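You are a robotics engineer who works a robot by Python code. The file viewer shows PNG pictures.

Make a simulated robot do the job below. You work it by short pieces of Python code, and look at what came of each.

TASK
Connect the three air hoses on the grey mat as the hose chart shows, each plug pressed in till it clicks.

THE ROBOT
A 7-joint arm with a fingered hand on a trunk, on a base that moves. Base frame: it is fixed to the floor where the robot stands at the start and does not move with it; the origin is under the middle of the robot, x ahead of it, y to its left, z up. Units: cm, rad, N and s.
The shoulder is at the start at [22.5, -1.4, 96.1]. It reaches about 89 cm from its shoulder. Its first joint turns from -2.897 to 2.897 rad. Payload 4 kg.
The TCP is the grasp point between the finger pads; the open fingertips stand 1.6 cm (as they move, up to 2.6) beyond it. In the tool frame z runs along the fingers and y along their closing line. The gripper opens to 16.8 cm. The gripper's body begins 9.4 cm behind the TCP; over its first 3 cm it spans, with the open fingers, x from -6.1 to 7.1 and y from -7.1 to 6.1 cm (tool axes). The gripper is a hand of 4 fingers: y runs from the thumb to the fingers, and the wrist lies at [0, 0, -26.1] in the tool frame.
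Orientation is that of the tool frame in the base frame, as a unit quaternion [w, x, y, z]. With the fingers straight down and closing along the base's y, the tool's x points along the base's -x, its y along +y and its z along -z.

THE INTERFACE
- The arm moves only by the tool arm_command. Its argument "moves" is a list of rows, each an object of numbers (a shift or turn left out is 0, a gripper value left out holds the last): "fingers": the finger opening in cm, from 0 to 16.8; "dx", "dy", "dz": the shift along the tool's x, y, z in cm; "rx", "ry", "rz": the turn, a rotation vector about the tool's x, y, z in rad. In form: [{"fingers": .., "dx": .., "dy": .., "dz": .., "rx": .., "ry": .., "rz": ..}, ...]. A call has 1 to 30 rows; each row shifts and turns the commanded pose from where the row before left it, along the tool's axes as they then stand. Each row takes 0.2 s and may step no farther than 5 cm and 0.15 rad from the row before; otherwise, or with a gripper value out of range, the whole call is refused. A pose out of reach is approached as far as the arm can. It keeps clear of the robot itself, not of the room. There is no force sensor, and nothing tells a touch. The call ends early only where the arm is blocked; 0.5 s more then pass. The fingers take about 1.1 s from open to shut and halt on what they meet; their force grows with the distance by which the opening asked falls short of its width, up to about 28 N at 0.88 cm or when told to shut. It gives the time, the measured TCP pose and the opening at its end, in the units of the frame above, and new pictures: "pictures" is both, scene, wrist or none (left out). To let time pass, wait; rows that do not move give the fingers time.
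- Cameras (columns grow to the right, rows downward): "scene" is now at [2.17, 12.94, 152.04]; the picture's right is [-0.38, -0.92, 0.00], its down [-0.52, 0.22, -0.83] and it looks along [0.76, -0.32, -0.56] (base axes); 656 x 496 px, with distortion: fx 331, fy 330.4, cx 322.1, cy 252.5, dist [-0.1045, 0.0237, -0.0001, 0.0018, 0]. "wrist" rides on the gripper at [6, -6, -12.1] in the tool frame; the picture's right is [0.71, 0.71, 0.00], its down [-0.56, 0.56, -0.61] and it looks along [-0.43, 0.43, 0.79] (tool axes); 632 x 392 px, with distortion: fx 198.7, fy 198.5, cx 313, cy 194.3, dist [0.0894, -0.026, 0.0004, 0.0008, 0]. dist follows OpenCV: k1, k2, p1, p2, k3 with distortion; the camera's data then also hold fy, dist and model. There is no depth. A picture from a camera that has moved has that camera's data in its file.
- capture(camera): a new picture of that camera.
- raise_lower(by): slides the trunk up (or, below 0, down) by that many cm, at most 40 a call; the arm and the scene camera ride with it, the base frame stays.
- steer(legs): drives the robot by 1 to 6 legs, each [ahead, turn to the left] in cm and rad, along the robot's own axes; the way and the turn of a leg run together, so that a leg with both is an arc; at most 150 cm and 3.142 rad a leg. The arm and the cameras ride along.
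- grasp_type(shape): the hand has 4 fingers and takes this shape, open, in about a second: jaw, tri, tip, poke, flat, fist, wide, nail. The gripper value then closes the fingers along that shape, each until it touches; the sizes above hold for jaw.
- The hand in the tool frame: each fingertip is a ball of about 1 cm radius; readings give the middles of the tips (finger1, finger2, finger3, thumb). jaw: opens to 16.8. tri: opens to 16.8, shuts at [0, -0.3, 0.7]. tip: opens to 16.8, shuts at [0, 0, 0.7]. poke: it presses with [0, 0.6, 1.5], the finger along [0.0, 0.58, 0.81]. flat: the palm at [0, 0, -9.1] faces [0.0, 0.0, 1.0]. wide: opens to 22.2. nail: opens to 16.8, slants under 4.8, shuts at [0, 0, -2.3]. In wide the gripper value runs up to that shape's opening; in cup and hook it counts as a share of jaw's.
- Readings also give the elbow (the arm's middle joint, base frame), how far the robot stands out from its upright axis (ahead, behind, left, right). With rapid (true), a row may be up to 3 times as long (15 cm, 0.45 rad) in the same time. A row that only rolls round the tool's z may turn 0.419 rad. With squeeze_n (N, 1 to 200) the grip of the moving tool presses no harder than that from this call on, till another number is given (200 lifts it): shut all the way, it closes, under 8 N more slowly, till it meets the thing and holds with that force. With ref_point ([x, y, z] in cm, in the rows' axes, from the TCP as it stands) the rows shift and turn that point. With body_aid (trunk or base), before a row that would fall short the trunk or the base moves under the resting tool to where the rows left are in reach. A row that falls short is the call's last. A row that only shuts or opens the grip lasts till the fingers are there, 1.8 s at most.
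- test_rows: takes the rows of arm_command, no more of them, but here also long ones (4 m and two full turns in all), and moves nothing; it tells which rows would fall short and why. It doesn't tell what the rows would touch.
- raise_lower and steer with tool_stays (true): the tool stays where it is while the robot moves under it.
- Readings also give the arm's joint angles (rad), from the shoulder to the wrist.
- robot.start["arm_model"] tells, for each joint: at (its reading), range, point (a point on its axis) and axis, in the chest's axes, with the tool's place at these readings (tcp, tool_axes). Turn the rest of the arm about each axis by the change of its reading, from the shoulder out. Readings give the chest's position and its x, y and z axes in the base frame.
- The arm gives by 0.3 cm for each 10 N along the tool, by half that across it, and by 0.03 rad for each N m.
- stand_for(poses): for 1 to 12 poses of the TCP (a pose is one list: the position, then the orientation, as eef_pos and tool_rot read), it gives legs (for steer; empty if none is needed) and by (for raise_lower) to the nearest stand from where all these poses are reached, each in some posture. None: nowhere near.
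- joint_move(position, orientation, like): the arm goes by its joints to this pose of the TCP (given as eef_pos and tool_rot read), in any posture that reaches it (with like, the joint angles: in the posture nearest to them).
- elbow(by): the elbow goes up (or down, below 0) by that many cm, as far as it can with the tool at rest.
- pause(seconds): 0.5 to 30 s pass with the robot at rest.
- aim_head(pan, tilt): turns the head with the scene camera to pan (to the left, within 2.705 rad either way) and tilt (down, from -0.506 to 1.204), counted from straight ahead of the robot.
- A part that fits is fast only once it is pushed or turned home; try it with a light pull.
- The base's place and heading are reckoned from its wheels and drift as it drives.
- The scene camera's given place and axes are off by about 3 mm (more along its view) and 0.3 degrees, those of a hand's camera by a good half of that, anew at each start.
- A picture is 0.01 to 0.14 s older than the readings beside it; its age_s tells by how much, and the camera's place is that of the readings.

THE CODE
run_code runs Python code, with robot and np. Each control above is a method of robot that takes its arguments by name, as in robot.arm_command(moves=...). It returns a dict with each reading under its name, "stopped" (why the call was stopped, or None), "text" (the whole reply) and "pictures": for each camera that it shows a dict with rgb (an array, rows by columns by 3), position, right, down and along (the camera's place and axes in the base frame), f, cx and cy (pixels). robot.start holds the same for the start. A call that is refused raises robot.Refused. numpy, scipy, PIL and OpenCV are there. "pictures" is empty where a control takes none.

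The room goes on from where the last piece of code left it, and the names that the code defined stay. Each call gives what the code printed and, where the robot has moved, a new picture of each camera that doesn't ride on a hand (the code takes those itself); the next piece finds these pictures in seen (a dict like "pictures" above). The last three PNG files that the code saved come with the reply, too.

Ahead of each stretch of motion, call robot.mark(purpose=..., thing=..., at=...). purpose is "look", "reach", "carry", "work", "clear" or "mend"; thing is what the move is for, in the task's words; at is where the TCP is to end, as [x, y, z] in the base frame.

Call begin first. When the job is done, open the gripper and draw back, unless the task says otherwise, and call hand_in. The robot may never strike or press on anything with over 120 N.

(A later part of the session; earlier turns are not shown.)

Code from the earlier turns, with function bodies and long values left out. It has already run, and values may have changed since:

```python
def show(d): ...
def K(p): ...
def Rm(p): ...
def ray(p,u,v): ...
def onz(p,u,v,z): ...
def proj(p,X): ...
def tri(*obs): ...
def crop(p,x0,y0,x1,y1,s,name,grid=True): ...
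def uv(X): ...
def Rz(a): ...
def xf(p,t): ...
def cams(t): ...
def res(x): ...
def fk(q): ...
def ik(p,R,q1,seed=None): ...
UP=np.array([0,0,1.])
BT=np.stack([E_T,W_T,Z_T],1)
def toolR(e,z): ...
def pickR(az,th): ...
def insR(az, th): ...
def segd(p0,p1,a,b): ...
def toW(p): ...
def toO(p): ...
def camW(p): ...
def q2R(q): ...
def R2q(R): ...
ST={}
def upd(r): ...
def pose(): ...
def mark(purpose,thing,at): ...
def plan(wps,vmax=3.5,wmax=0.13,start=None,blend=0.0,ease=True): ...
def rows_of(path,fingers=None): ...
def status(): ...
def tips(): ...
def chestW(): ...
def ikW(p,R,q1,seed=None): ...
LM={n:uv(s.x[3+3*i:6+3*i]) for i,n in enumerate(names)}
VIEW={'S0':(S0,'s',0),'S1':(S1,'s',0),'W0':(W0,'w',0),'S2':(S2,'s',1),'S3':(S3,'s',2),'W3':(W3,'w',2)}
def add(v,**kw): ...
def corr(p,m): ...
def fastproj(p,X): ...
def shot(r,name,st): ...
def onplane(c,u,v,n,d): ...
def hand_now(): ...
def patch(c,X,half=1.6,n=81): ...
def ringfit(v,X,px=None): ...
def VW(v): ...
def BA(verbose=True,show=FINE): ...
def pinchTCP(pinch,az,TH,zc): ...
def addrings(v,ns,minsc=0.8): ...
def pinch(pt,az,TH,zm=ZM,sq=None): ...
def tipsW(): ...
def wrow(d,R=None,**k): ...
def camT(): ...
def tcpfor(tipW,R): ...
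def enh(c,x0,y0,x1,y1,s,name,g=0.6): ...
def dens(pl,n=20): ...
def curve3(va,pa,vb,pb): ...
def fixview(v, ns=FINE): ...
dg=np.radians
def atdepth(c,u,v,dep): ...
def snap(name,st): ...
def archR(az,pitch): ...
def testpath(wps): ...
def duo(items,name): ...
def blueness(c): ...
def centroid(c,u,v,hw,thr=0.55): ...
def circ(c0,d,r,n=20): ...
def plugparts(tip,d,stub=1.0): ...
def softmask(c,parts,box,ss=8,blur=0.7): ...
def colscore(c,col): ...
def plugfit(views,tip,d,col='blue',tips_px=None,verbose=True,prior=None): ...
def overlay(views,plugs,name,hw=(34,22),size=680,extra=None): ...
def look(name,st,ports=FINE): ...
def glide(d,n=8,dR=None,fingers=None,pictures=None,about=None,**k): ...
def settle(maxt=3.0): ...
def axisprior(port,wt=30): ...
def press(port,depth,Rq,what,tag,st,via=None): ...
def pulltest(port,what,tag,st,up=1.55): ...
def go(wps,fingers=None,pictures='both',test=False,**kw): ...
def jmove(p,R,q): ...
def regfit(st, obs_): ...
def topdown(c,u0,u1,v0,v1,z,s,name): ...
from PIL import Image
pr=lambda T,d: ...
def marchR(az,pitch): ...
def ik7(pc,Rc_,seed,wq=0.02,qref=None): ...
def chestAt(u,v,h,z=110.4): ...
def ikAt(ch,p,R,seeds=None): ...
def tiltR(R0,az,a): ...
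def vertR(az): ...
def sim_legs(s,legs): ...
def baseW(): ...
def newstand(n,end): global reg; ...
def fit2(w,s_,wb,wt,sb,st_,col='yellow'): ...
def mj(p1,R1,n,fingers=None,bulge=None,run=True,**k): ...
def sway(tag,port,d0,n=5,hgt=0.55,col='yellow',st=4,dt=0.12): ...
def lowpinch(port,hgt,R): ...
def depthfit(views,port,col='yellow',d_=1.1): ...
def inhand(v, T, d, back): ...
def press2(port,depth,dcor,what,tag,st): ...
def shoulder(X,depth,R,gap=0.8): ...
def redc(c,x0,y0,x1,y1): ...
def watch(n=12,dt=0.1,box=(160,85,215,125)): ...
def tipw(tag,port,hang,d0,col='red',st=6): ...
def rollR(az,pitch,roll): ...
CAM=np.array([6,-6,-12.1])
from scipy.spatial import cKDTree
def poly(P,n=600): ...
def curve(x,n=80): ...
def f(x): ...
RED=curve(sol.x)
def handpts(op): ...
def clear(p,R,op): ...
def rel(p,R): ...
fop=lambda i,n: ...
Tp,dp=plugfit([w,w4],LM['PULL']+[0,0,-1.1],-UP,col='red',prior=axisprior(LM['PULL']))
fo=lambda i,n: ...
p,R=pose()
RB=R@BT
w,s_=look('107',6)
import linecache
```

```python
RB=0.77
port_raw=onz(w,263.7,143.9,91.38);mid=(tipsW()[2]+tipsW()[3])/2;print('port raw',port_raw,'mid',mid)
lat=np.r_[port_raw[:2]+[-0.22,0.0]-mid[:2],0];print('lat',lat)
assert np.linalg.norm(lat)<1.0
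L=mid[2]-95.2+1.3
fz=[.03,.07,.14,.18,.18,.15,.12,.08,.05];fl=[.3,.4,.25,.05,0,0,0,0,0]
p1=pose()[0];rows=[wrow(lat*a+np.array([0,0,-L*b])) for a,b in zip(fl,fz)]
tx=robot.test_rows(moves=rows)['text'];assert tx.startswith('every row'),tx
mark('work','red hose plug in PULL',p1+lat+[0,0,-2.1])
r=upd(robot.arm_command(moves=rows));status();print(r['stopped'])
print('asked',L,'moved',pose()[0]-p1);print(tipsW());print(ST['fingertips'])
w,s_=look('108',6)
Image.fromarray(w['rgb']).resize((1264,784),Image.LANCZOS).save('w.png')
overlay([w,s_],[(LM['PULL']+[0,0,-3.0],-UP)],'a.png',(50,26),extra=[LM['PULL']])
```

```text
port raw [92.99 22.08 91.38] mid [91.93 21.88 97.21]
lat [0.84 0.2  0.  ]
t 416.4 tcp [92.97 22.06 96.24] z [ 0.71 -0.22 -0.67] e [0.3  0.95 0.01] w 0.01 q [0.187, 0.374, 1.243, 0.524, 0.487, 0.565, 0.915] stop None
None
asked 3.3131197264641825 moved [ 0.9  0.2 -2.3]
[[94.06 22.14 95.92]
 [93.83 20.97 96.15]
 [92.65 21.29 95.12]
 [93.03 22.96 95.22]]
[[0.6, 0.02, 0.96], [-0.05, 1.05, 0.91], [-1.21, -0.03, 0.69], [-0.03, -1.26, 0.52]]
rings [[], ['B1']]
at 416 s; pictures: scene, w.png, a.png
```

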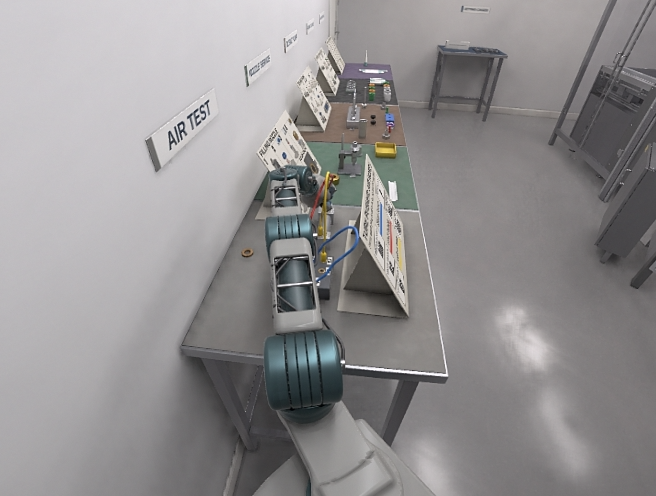

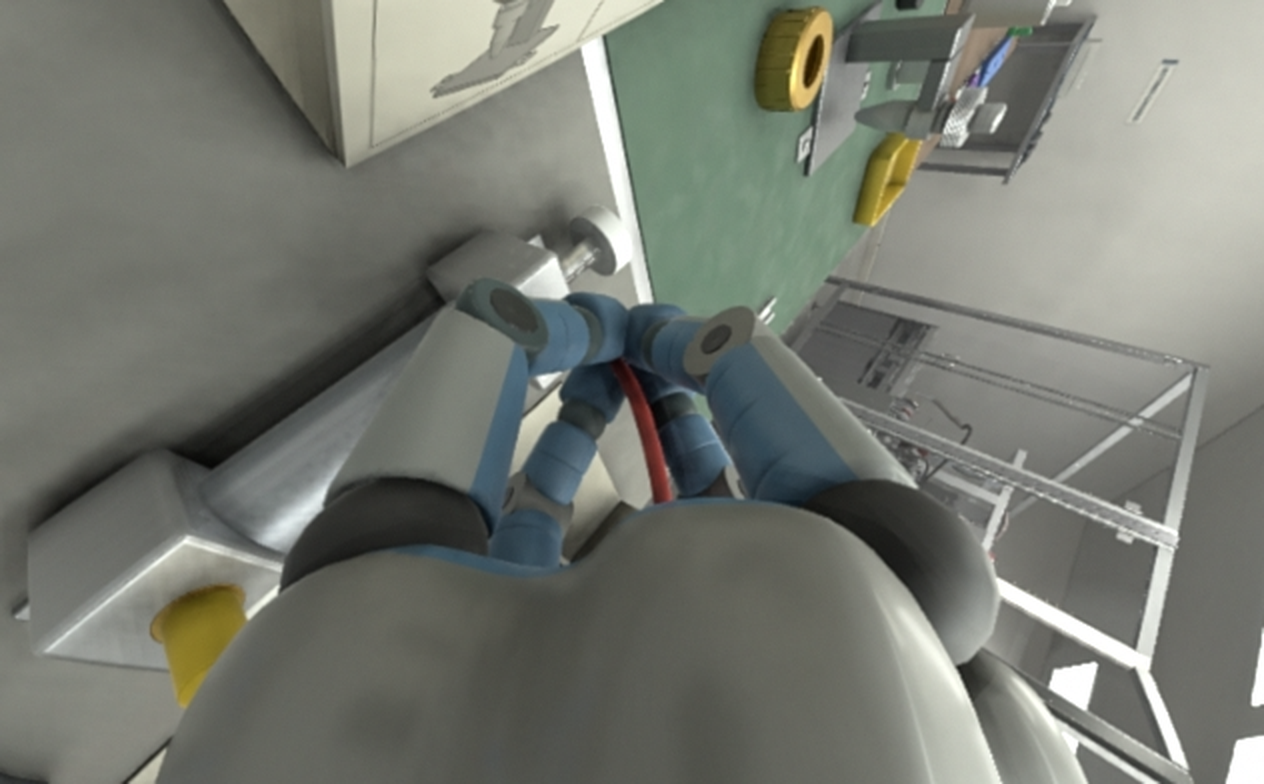

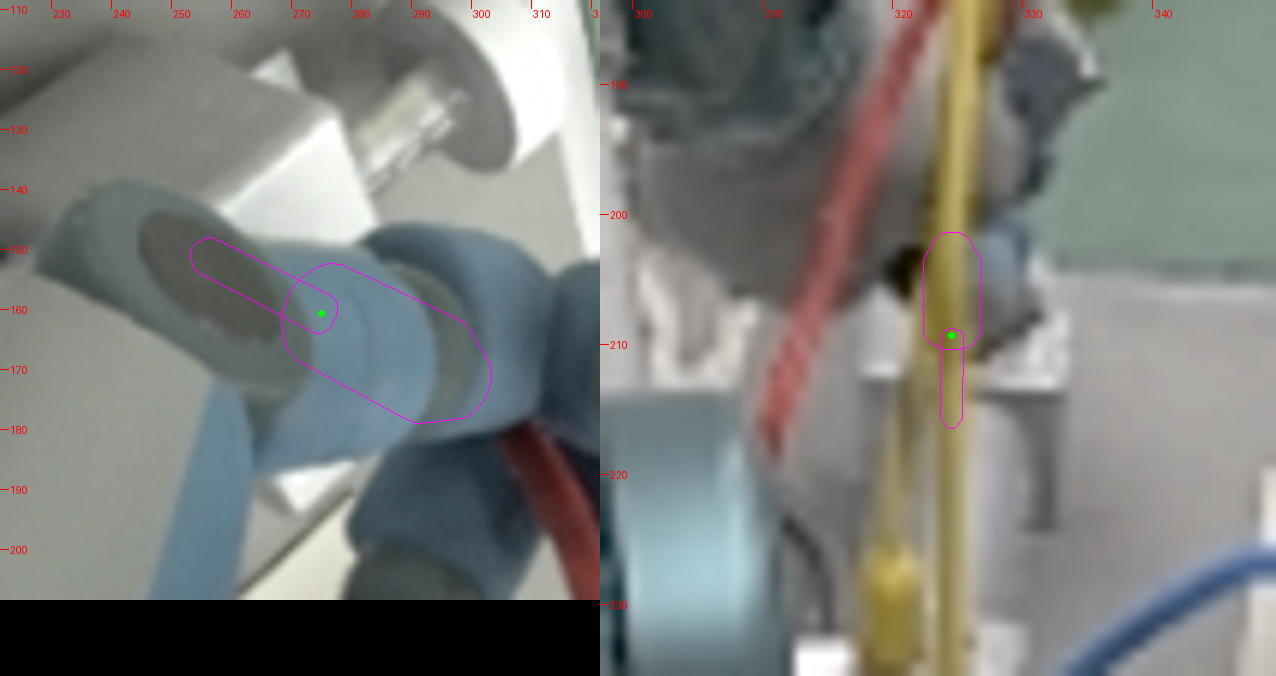

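```python
pulltest('PULL','red hose plug in PULL','109',6,up=1.75)
print(tipsW());print(ST['fingertips'])
```

```text
t 417.5 tcp [93.01 22.07 96.55] z [ 0.7  -0.23 -0.68] e [ 0.3   0.95 -0.  ] w 0.0 q [0.211, 0.342, 1.232, 0.513, 0.503, 0.6, 0.895] stop None
asked 1.75 moved [0.04 0.02 0.31]
rings [[], ['B1']]
[[94.09 22.16 96.21]
 [93.87 20.98 96.45]
 [92.67 21.3  95.44]
 [93.14 22.9  95.44]]
[[0.6, 0.02, 0.96], [-0.05, 1.05, 0.91], [-1.21, -0.03, 0.69], [-0.04, -1.22, 0.66]]
at 417 s; pictures: scene, a.png
```

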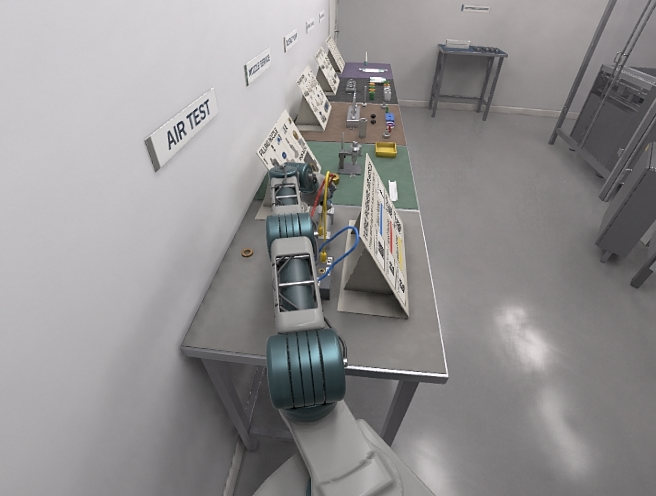

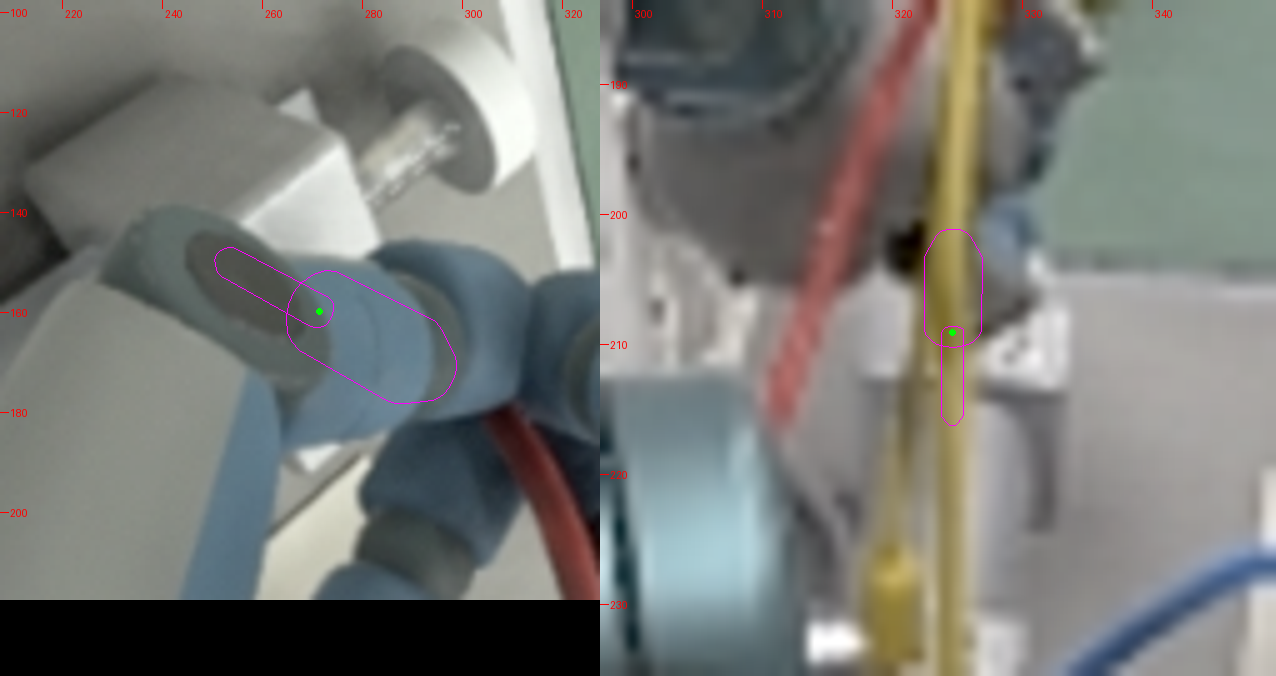

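```python
p,R=pose();p0=p+[0,0,-0.25]
RED2=RED+np.outer(np.linspace(1,0,len(RED)),[0,0,-1.9]);tR=cKDTree(poly(RED2,300));tP=cKDTree([[u,21.9,z] for u in(78.96,92.95) for z in np.linspace(92,93.6,8)])
wps=[(np.array([92.6,23.6,97.8]),marchR(dg(-17),dg(43))),(np.array([90.2,26.6,99.6]),marchR(dg(-16),dg(42)))]
path=plan(wps,vmax=1.7,wmax=0.09,start=(p0,R),blend=0.8)
for pp,RR in path: print(pp.round(1),clear(pp,RR,6.8).round(1))
rows=[wrow([0,0,-0.35]),{'fingers':6.8}]+rows_of(path)
tx=robot.test_rows(moves=rows)['text'];assert tx.startswith('every row'),tx
mark('clear','red hose plug in PULL',wps[-1][0])
r=upd(robot.arm_command(moves=rows));status()
w,s_=look('110',6)
Image.fromarray(w['rgb']).resize((1264,784),Image.LANCZOS).save('w.png')
enh(s_,220,120,390,290,6,'b.png',0.75)
T,d=depthfit([w],'PULL','red',3.0)
overlay([w,s_],[(T,d)],'a.png',(34,20),extra=[LM['PULL']])
```

```text
[93.  22.1 96.3] [ 1.3 -1.5  1.4  3.6  1.4]
[92.9 22.5 96.7] [ 1.2 -1.4  1.6  3.6  1.2]
[92.6 23.3 97.5] [ 0.9 -0.8  1.9  3.4  1.3]
[92.  24.3 98.2] [0.7 0.1 2.3 3.2 1.9]
[91.2 25.3 98.8] [1.2 0.6 2.9 3.  2.9]
[90.6 26.2 99.3] [1.5 1.1 2.7 2.8 3.9]
[90.2 26.6 99.6] [1.7 1.5 2.6 2.8 4.5]
t 420.2 tcp [ 90.16  26.72 100.02] z [ 0.72 -0.2  -0.67] e [0.27 0.96 0.01] w 6.79 q [-0.009, 0.534, 1.141, 0.595, 0.499, 0.586, 0.902] stop None
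rings [[], ['A1', 'B1']]
tip [92.99 21.89 88.25] dir [-0.01 -0.   -1.  ] lean 0.9
PULL [ 0.08  0.01 -3.2 ]
at 420 s; pictures: scene, w.png, b.png, a.png
```

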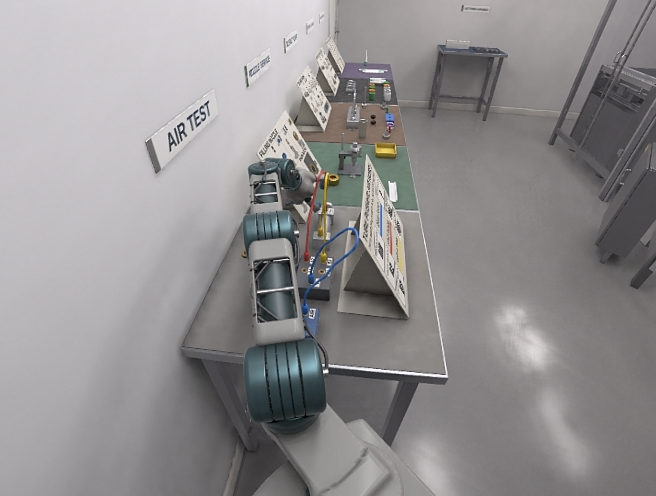

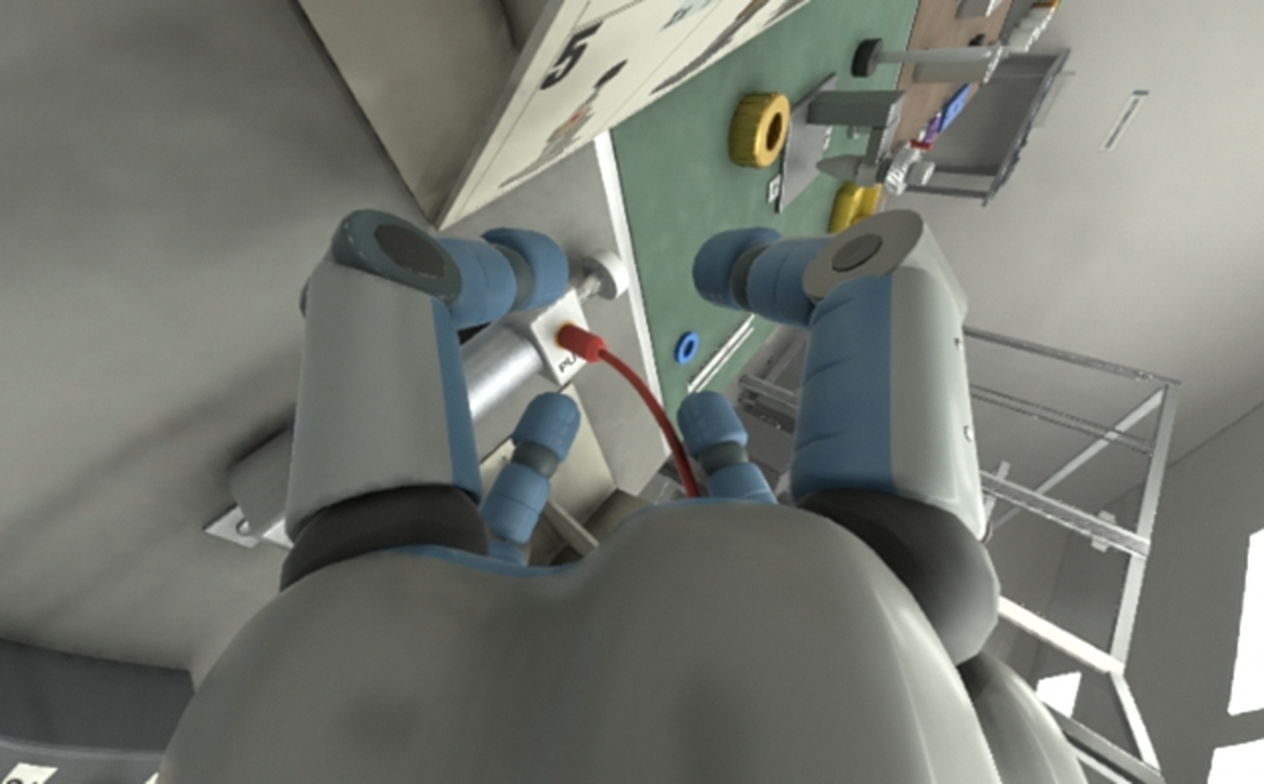

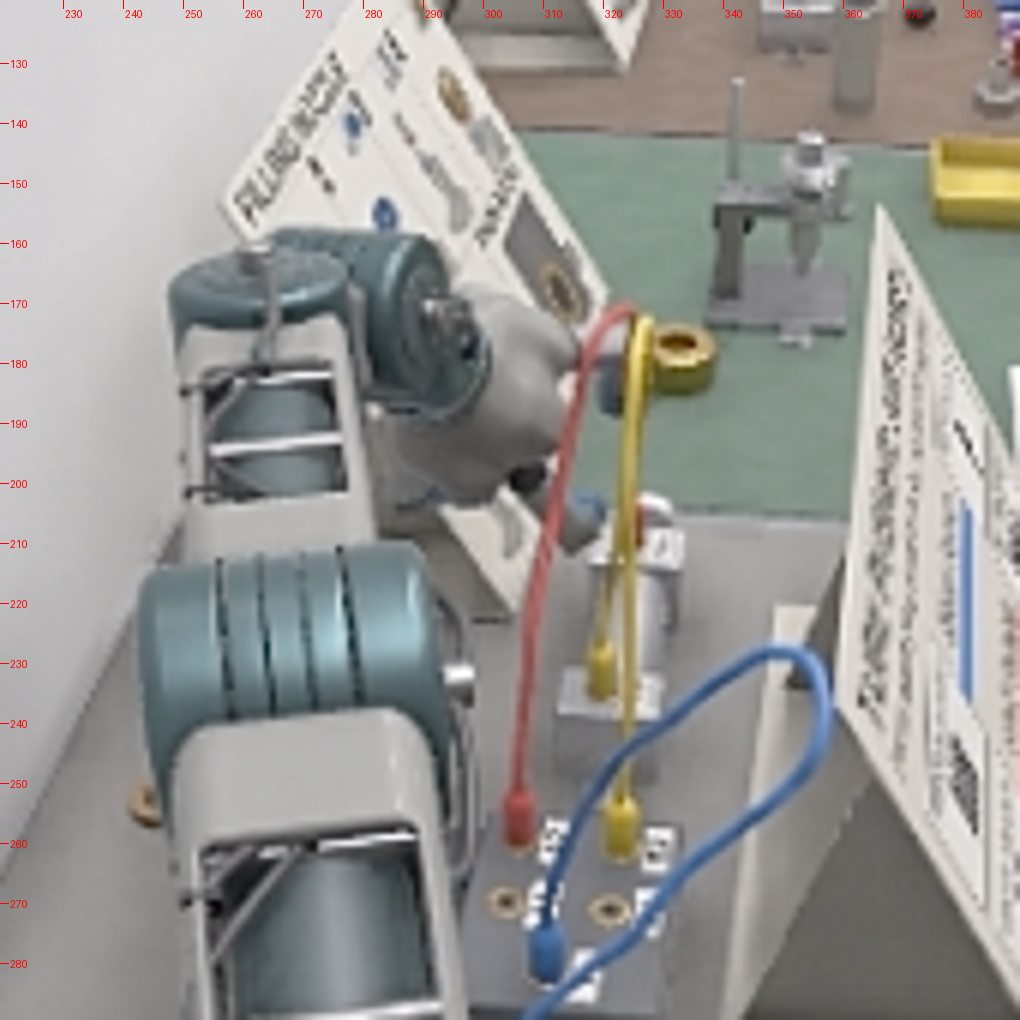

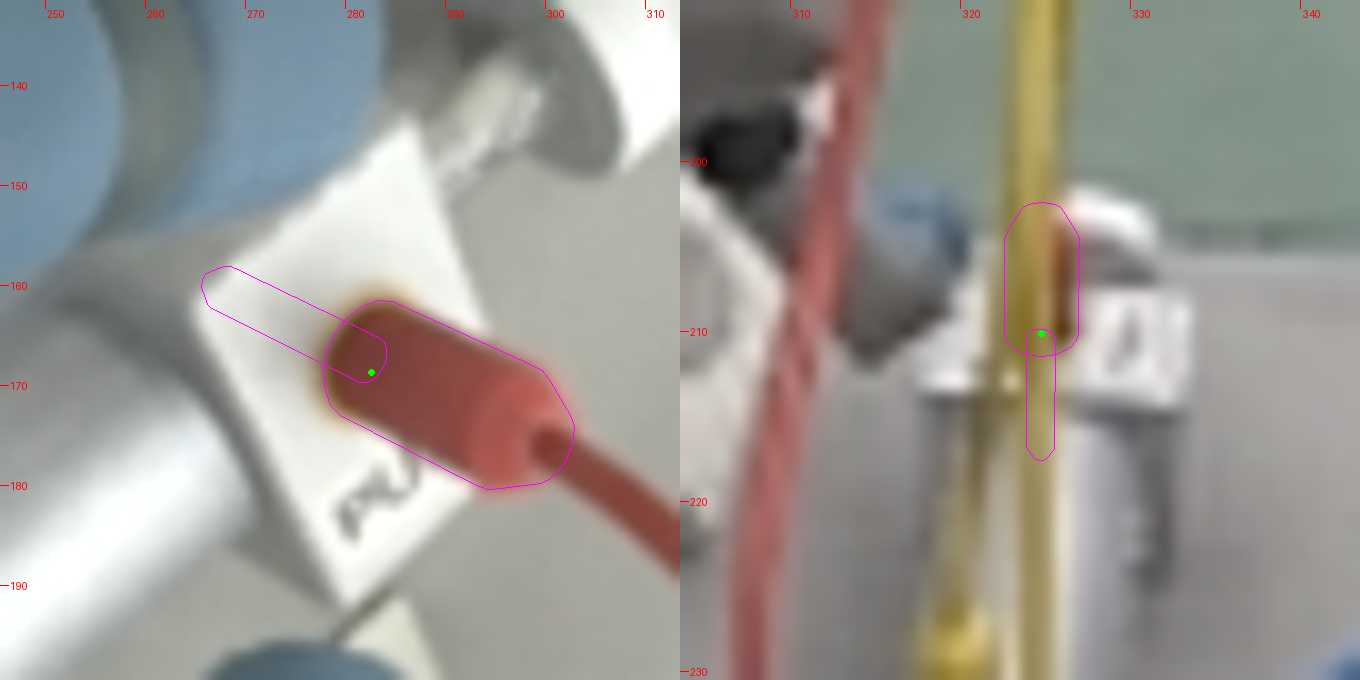

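```python
o,Rb=chestW()
wps=[(np.array([86.0,29.4,101.5]),marchR(dg(-15),dg(42))),(np.array([76,31.8,105.5]),marchR(dg(-8),dg(45))),(np.array([61,32.5,113]),marchR(dg(8),dg(50))),(np.array([48,32,119]),marchR(dg(22),dg(55)))]
path=plan(wps,vmax=3.4,wmax=0.11,blend=1.2)
fop=lambda i,n: round(float(np.interp(i,[0,n-7,n-2],[6.8,6.8,10])),2)
q=np.array(ST['joint angles'])
for i,(pp,RR) in enumerate(path):
    q,err,m=ik7(Rb.T@(pp-o),Rb.T@RR,q);P=fk(q)[2]@Rb.T+o
    print(np.round(pp,1),np.round(q,2),round(err,2),round(m,2),'J5',np.round(P[4],1),'elb',P[3].round(1),'sh',P[1].round(1),'cam',(pp+RR@CAM).round(0),clear(pp,RR,fop(i,len(path)-1)).round(1)[:4])
rows=rows_of(path,fop);print(len(rows),robot.test_rows(moves=rows)['text'][:200])
```

```text
[ 90.2  26.7 100. ] [-0.02  0.55  1.14  0.61  0.49  0.58  0.9 ] 0.0 0.57 J5 [ 64.2  33.4 118.5] elb [ 43.6  27.3 118.6] sh [ 19.3  20.1 102.8] cam [ 84.  37. 108.] [1.8 1.5 2.7 2.9]
[ 89.   27.5 100.4] [-0.09  0.62  1.1   0.66  0.48  0.57  0.91] 0.0 0.62 J5 [ 63.   34.1 119.1] elb [ 42.5  28.  119.4] sh [ 18.5  20.8 102.8] cam [ 83.  38. 109.] [1.7 2.1 2.4 3. ]
[ 86.7  28.7 101.3] [-0.21  0.74  1.03  0.75  0.47  0.55  0.92] 0.0 0.72 J5 [ 60.8  35.  120.2] elb [ 40.2  28.9 121.1] sh [ 16.9  21.9 102.8] cam [ 80.  39. 109.] [1.4 3.2 2.9 4.3]
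[ 83.9  29.8 102.4] [-0.33  0.86  0.94  0.87  0.44  0.53  0.92] 0.0 0.83 J5 [ 58.   35.5 121.7] elb [ 37.5  29.4 123.2] sh [ 15.1  22.9 102.8] cam [ 77.  40. 111.] [1.6 3.5 4.1 5.2]
[ 81.   30.6 103.5] [-0.44  0.98  0.85  0.98  0.39  0.52  0.92] 0.0 0.95 J5 [ 55.3  35.3 123.3] elb [ 34.7  29.5 125.3] sh [ 13.4  23.5 102.8] cam [ 74.  41. 112.] [2.5 3.5 4.7 7. ]
[ 78.1  31.3 104.7] [-0.53  1.08  0.76  1.09  0.35  0.52  0.92] 0.0 1.05 J5 [ 52.5  35.  124.9] elb [ 31.9  29.4 127.3] sh [ 11.9  23.9 102.8] cam [ 71.  41. 113.] [2.2 4.5 4.7 9.5]
[ 75.1  31.7 106. ] [-0.61  1.17  0.67  1.19  0.3   0.52  0.9 ] 0.0 1.15 J5 [ 49.7  34.4 126.6] elb [ 29.1  29.  129.1] sh [ 10.6  24.2 102.8] cam [ 68.  41. 115.] [ 2.2  6.3  5.5 12.3]
[ 72.2  32.  107.4] [-0.68  1.25  0.58  1.28  0.25  0.53  0.88] 0.0 1.1 J5 [ 47.   33.4 128.3] elb [ 26.3  28.4 130.8] sh [  9.5  24.3 102.8] cam [ 64.  41. 116.] [ 3.1  8.6  6.1 15.2]
[ 69.3  32.1 108.8] [-0.73  1.33  0.48  1.37  0.19  0.55  0.86] 0.0 1.03 J5 [ 44.4  32.3 130. ] elb [ 23.6  27.7 132.3] sh [  8.6  24.4 102.8] cam [ 61.  41. 118.] [ 4.3 11.   6.3 18.2]
[ 66.4  32.2 110.3] [-0.78  1.4   0.39  1.44  0.13  0.58  0.83] 0.0 0.96 J5 [ 41.8  31.2 131.6] elb [ 20.9  27.  133.6] sh [  7.8  24.3 102.8] cam [ 58.  40. 119.] [ 6.  13.7  7.3 21.3]
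[ 63.5  32.4 111.7] [-0.82  1.46  0.3   1.51  0.07  0.62  0.81] 0.0 0.9 J5 [ 39.3  30.1 133.2] elb [ 18.3  26.3 134.7] sh [  7.2  24.3 102.8] cam [ 55.  40. 121.] [ 8.1 16.5  8.6 24.2]
[ 60.6  32.4 113.1] [-0.85  1.52  0.22  1.56  0.01  0.67  0.78] 0.0 0.84 J5 [ 36.9  28.9 134.7] elb [ 15.7  25.7 135.6] sh [  6.6  24.3 102.8] cam [ 52.  40. 122.] [10.6 19.2 10.  27.1]
[ 57.7  32.4 114.5] [-0.88  1.57  0.13  1.61 -0.06  0.72  0.76] 0.0 0.78 J5 [ 34.5  27.8 136.2] elb [ 13.2  25.1 136.3] sh [  6.2  24.2 102.8] cam [ 49.  39. 124.] [13.2 22.  11.7 30.1]
[ 54.8  32.3 115.9] [-0.9   1.63  0.05  1.65 -0.14  0.78  0.75] 0.0 0.73 J5 [ 32.1  26.6 137.5] elb [ 10.8  24.6 136.8] sh [  5.8  24.2 102.8] cam [ 45.  39. 125.] [15.8 24.8 13.7 33.1]
[ 51.8  32.1 117.2] [-0.92  1.69 -0.02  1.68 -0.23  0.85  0.75] 0.0 0.67 J5 [ 29.9  25.3 138.8] elb [  8.5  24.3 137.1] sh [  5.5  24.1 102.8] cam [ 42.  38. 127.] [18.5 27.6 16.  35.9]
[ 49.3  32.1 118.4] [-0.93  1.74 -0.08  1.7  -0.33  0.91  0.76] 0.0 0.62 J5 [ 28.1  24.3 139.9] elb [  6.8  24.1 137.2] sh [  5.4  24.1 102.8] cam [ 40.  38. 128.] [21.  30.  18.3 38.2]
[ 48.  32. 119.] [-0.93  1.77 -0.11  1.7  -0.39  0.94  0.77] 0.0 0.59 J5 [ 27.2  23.7 140.5] elb [  6.   24.1 137.2] sh [  5.3  24.1 102.8] cam [ 38.  37. 129.] [22.4 31.3 19.5 39.4]
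16 every row is in reach
fingertips at the last pose, as now bent (base frame): [[31.0, -6.5, 120.0], [30.5, -12.7, 120.0], [25.4, -12.3, 116.5], [25.9, -6.1, 116.4]]
at 420 s; pictures: scene
```

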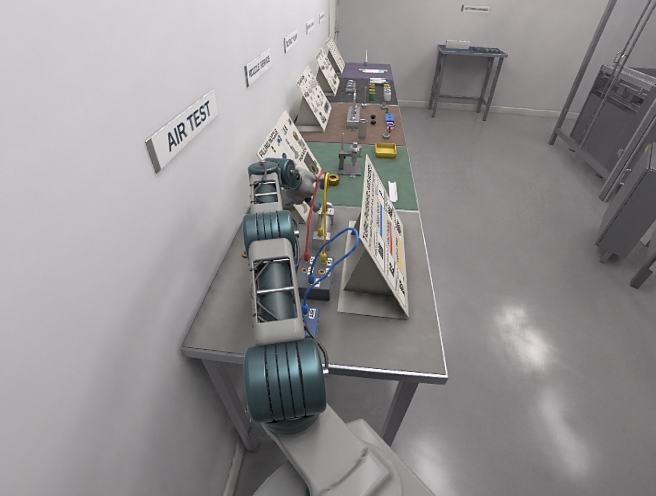

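```python
wps=[(np.array([86.0,29.4,101.5]),marchR(dg(-15),dg(42))),(np.array([76,31.8,105.5]),marchR(dg(-9),dg(45))),(np.array([53,34,116]),marchR(dg(2),dg(50)))]
path=plan(wps,vmax=3.3,wmax=0.11,blend=1.2)
rows=rows_of(path,fop);tx=robot.test_rows(moves=rows)['text'];assert tx.startswith('every row'),tx
mark('clear','red hose plug in PULL',wps[-1][0])
r=upd(robot.arm_command(moves=rows));status()
w,s_=look('111',6)
Image.fromarray(w['rgb']).resize((1264,784),Image.LANCZOS).save('w.png')
enh(s_,250,140,420,360,5,'b.png',0.75)
```

```text
t 423.4 tcp [ 53.08  34.25 115.83] z [ 0.64  0.01 -0.77] e [-0.02  1.   -0.01] w 9.97 q [-1.059, 1.511, 0.098, 1.623, 0.298, 0.73, 0.848] stop None
rings [[], ['A1', 'B1']]
at 423 s; pictures: scene, w.png, b.png
```

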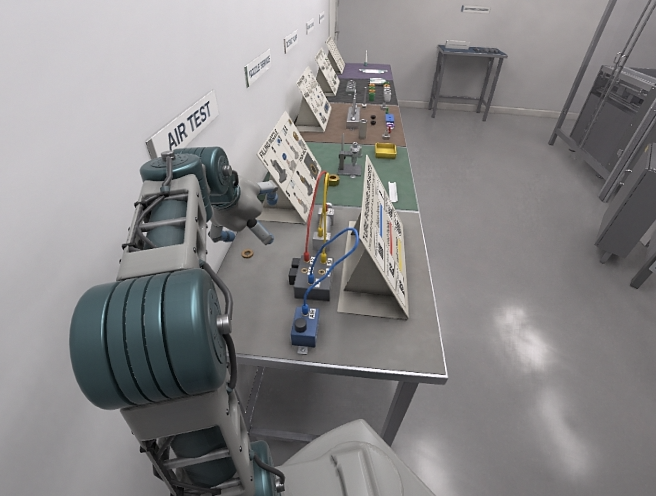

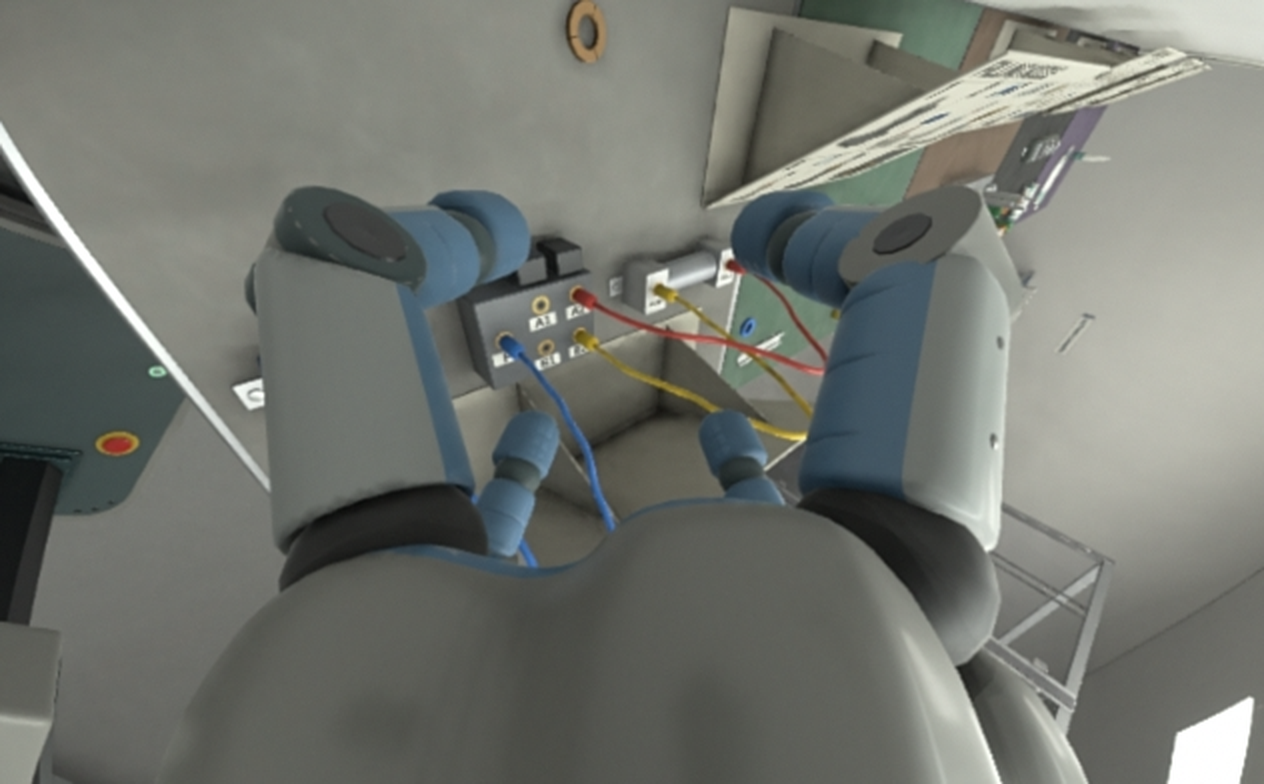

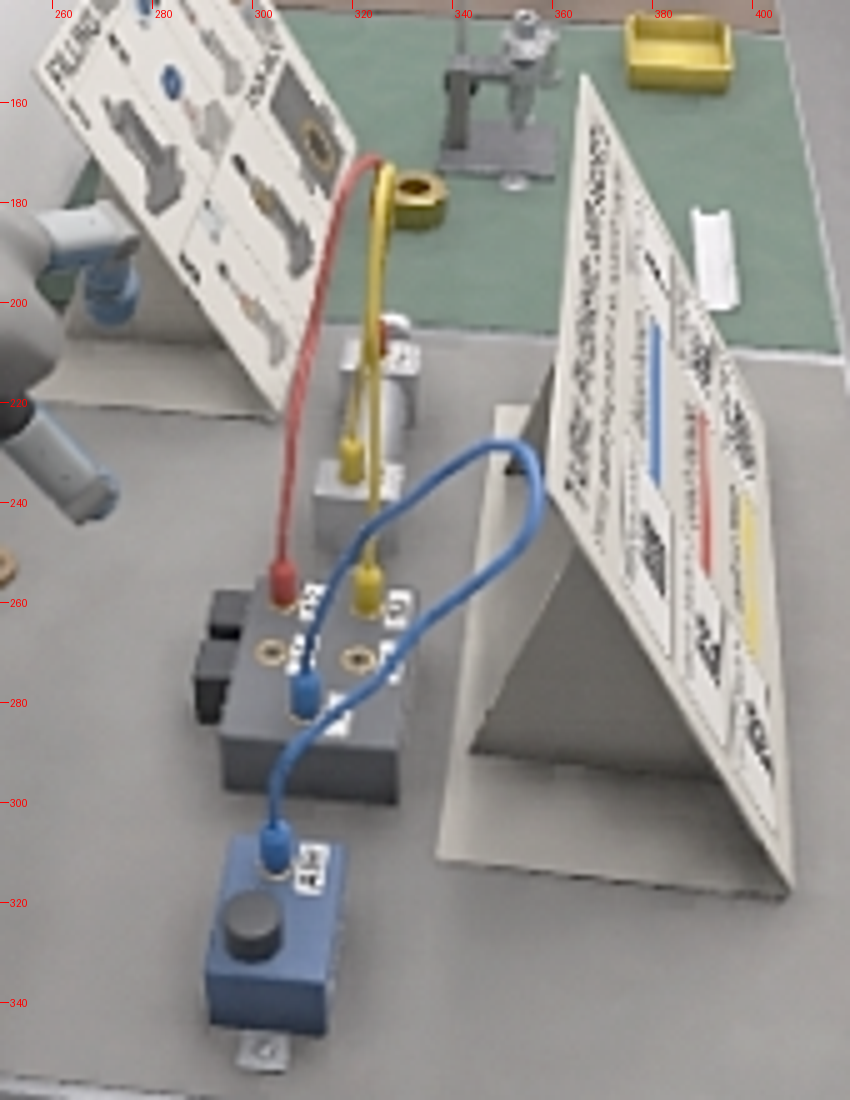

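```python
res={}
for port,col,vs in(('AIR','blue',[s_]),('P','blue',[w,s_]),('A2','red',[w,s_]),('B2','yellow',[w,s_]),('PUSH','yellow',[w,s_]),('PULL','red',[VW('W110')])):
    res[port]=depthfit(vs,port,col,2.8)
ims=[]
for port in('AIR','P','A2','B2','PUSH'):
    overlay([s_],[(LM[port]+[0,0,-3.0],-UP)],'tmp2.png',(12,),size=288);ims.append(Image.open('tmp2.png').copy())
out=Image.new('RGB',(288*5,288))
for i,im in enumerate(ims): out.paste(im,(288*i,0))
import os;os.remove('tmp2.png');out.save('a.png')
enh(w,235,115,395,215,8,'w.png',0.8)
# best stored view of the chart's face
best=[]
for k in VIEW:
    c=VW(k);X=np.array([73,5,101.]);v=X-c['position'];d=np.linalg.norm(v)
    if v@c['along']/d>0.75 and c['position'][1]<-5: best.append(((v[1]*0.9-v[2]*0.4)/d*c['f']/d,k))
best.sort(reverse=True);print(best[:4])
c=VW(best[0][1]);q=fastproj(c,np.array([[52,10,115],[95,10,115],[52,-3,87],[95,-3,87]]));x0,y0=np.maximum(q.min(0)-10,0).astype(int);x1,y1=np.minimum(q.max(0)+10,c['rgb'].shape[1::-1]).astype(int)
enh(c,x0,y0,x1,y1,4,'b.png',0.9)
```

```text
tip [47.39 21.87 88.81] dir [ 0.    0.01 -1.  ] lean 0.5
AIR [ 0.    0.02 -2.55]
tip [58.06 21.85 88.58] dir [-0.01  0.   -1.  ] lean 0.5
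P [-0.01  0.01 -2.78]
tip [66.79 24.44 88.19] dir [-0.03 -0.01 -1.  ] lean 1.7
A2 [-0.07 -0.01 -3.18]
tip [66.85 19.45 88.15] dir [-0.01  0.   -1.  ] lean 0.6
B2 [-0.02  0.01 -3.22]
tip [78.95 21.88 88.3 ] dir [-0.01 -0.   -1.  ] lean 0.3
PUSH [-0.01 -0.   -3.09]
tip [93.   21.89 88.25] dir [-0.01 -0.   -1.  ] lean 0.8
PULL [ 0.09  0.01 -3.19]
[(np.float64(3.861981434863068), 'S57'), (np.float64(3.8619023948667275), 'S54'), (np.float64(3.8619023948667275), 'S53'), (np.float64(3.861889326888853), 'S56')]
at 423 s; pictures: a.png, w.png, b.png
```

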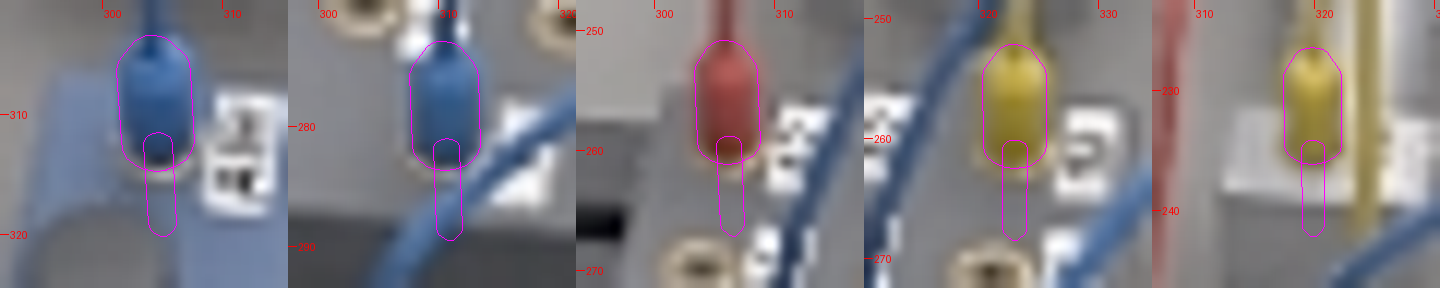

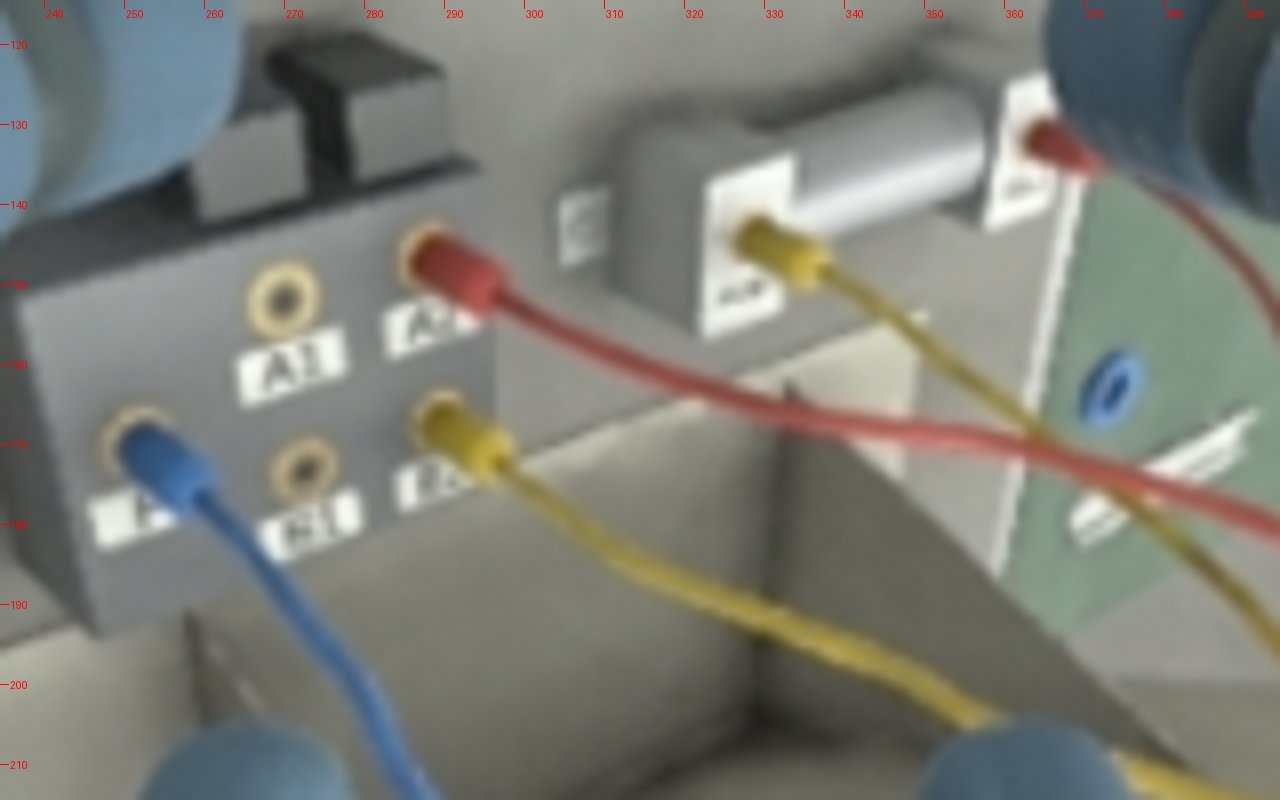

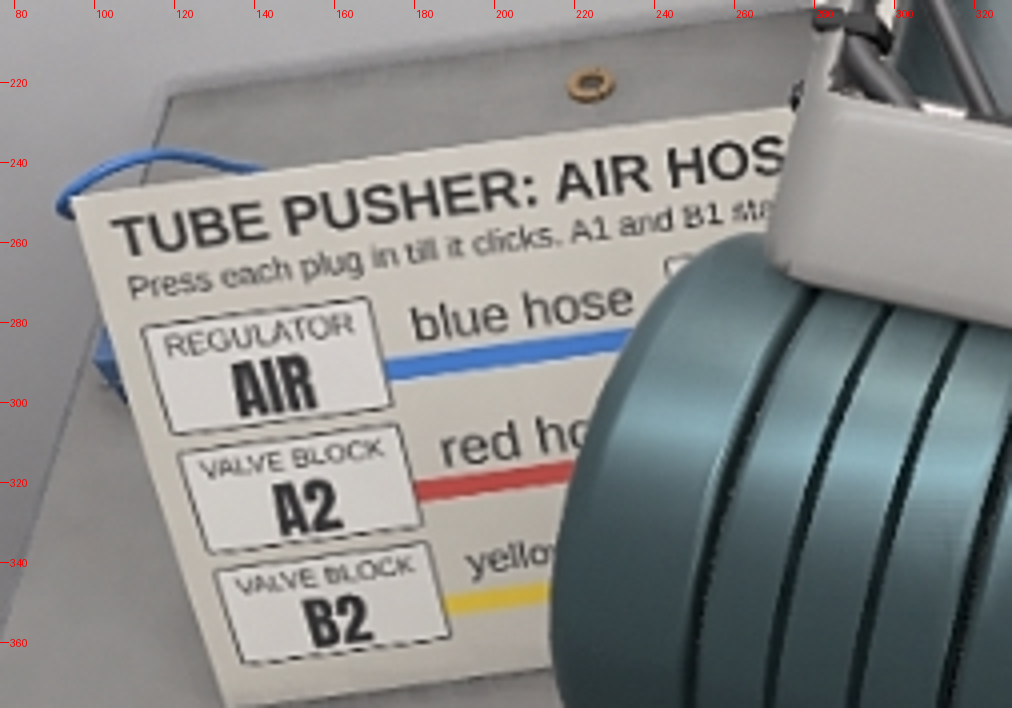

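```python
import re
def num(k):
    m=re.search(r'\d+',k);return int(m.group()) if m else -1
for port,name in(('AIR','a.png'),('P','b.png')):
    L_=[]
    for k in VIEW:
        c=VW(k);X=LM[port]+[0,0,1.5];v=X-c['position'];d=np.linalg.norm(v)
        if v@c['along']/d<0.5 or num(k)<20: continue
        q=fastproj(c,X)[0];H_,W_=c['rgb'].shape[:2]
        if not(20<q[0]<W_-20 and 20<q[1]<H_-20): continue
        px=c['rgb'][int(q[1])-1:int(q[1])+2,int(q[0])-1:int(q[0])+2].reshape(-1,3).mean(0)
        if px[2]>1.6*px[0] and px[2]>60: L_.append((round(float(c['f']/d*np.hypot(*v[:2])/d),1),k))
    L_.sort(reverse=True);print(port,L_)
    late=sorted(L_,key=lambda x:-num(x[1]))[:14];late.sort(reverse=True)
    pick=[k for _,k in L_[:3]]+[k for _,k in late if k not in[x[1] for x in L_[:3]]][:3];print(pick)
    out=Image.new('RGB',(420*3,840))
    for i,k in enumerate(pick):
        overlay([VW(k)],[(LM[port]+[0,0,-3.0],-UP)],'tmp2.png',(30 if k[0]=='W' else 14,),size=420);out.paste(Image.open('tmp2.png'),(420*(i%3),420*(i//3)))
    os.remove('tmp2.png');out.save(name)
```

```text
AIR [(9.6, 'W32'), (9.4, 'W33'), (9.2, 'W31'), (7.7, 'W30'), (5.3, 'W27'), (3.7, 'W34'), (2.5, 'S99'), (2.5, 'S98'), (2.5, 'S97'), (2.5, 'S96'), (2.5, 'S95'), (2.5, 'S94'), (2.5, 'S93'), (2.5, 'S92'), (2.5, 'S91'), (2.5, 'S80'), (2.5, 'S79'), (2.5, 'S78'), (2.5, 'S77'), (2.5, 'S76'), (2.5, 'S75'), (2.5, 'S74'), (2.5, 'S73'), (2.5, 'S72'), (2.5, 'S71'), (2.5, 'S70'), (2.5, 'S69'), (2.5, 'S68'), (2.5, 'S67'), (2.5, 'S66'), (2.5, 'S65'), (2.5, 'S64'), (2.5, 'S63_4'), (2.5, 'S63_3'), (2.5, 'S63_2'), (2.5, 'S63_1'), (2.5, 'S63_0'), (2.5, 'S62'), (2.5, 'S61'), (2.5, 'S60'), (2.5, 'S59'), (2.5, 'S58'), (2.5, 'S38'), (2.5, 'S37'), (2.5, 'S36'), (2.5, 'S35'), (2.5, 'S34'), (2.5, 'S27'), (2.5, 'S111'), (2.5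, 'S110'), (2.5, 'S104'), (2.5, 'S103'), (2.5, 'S102'), (2.5, 'S101'), (2.5, 'S100'), (1.5, 'W92'), (1.5, 'W91'), (1.4, 'W59'), (1.4, 'W58')]
['W32', 'W33', 'W31', 'S99', 'S98', 'S97']
P [(9.4, 'W35'), (9.0, 'W36'), (7.5, 'W31'), (6.9, 'W101'), (6.4, 'W99'), (6.1, 'W29'), (6.1, 'W28'), (6.0, 'W34'), (5.1, 'W98'), (5.0, 'W25'), (3.2, 'W23'), (3.0, 'W111'), (2.7, 'W65'), (2.6, 'S99'), (2.6, 'S98'), (2.6, 'S97'), (2.6, 'S96'), (2.6, 'S95'), (2.6, 'S94'), (2.6, 'S93'), (2.6, 'S92'), (2.6, 'S91'), (2.6, 'S80'), (2.6, 'S79'), (2.6, 'S78'), (2.6, 'S77'), (2.6, 'S76'), (2.6, 'S75'), (2.6, 'S74'), (2.6, 'S73'), (2.6, 'S72'), (2.6, 'S71'), (2.6, 'S70'), (2.6, 'S69'), (2.6, 'S68'), (2.6, 'S67'), (2.6, 'S66'), (2.6, 'S65'), (2.6, 'S64'), (2.6, 'S63_4'), (2.6, 'S63_3'), (2.6, 'S63_2'), (2.6, 'S63_1'), (2.6, 'S63_0'), (2.6, 'S62'), (2.6, 'S61'), (2.6, 'S60'), (2.6, 'S59'), (2.6, 'S58'), (2.6, 'S38'), (2.6, 'S37'), (2.6, 'S36'), (2.6, 'S35'), (2.6, 'S34'), (2.6, 'S33'), (2.6, 'S32'), (2.6, 'S31'), (2.6, 'S30'), (2.6, 'S23'), (2.6, 'S111'), (2.6, 'S110'), (2.6, 'S105'), (2.6, 'S104'), (2.6, 'S103'), (2.6, 'S102'), (2.6, 'S101'), (2.6, 'S100'), (2.5, 'W37')]
['W35', 'W36', 'W31', 'W101', 'W99', 'W98']
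at 423 s; pictures: a.png, b.png
```

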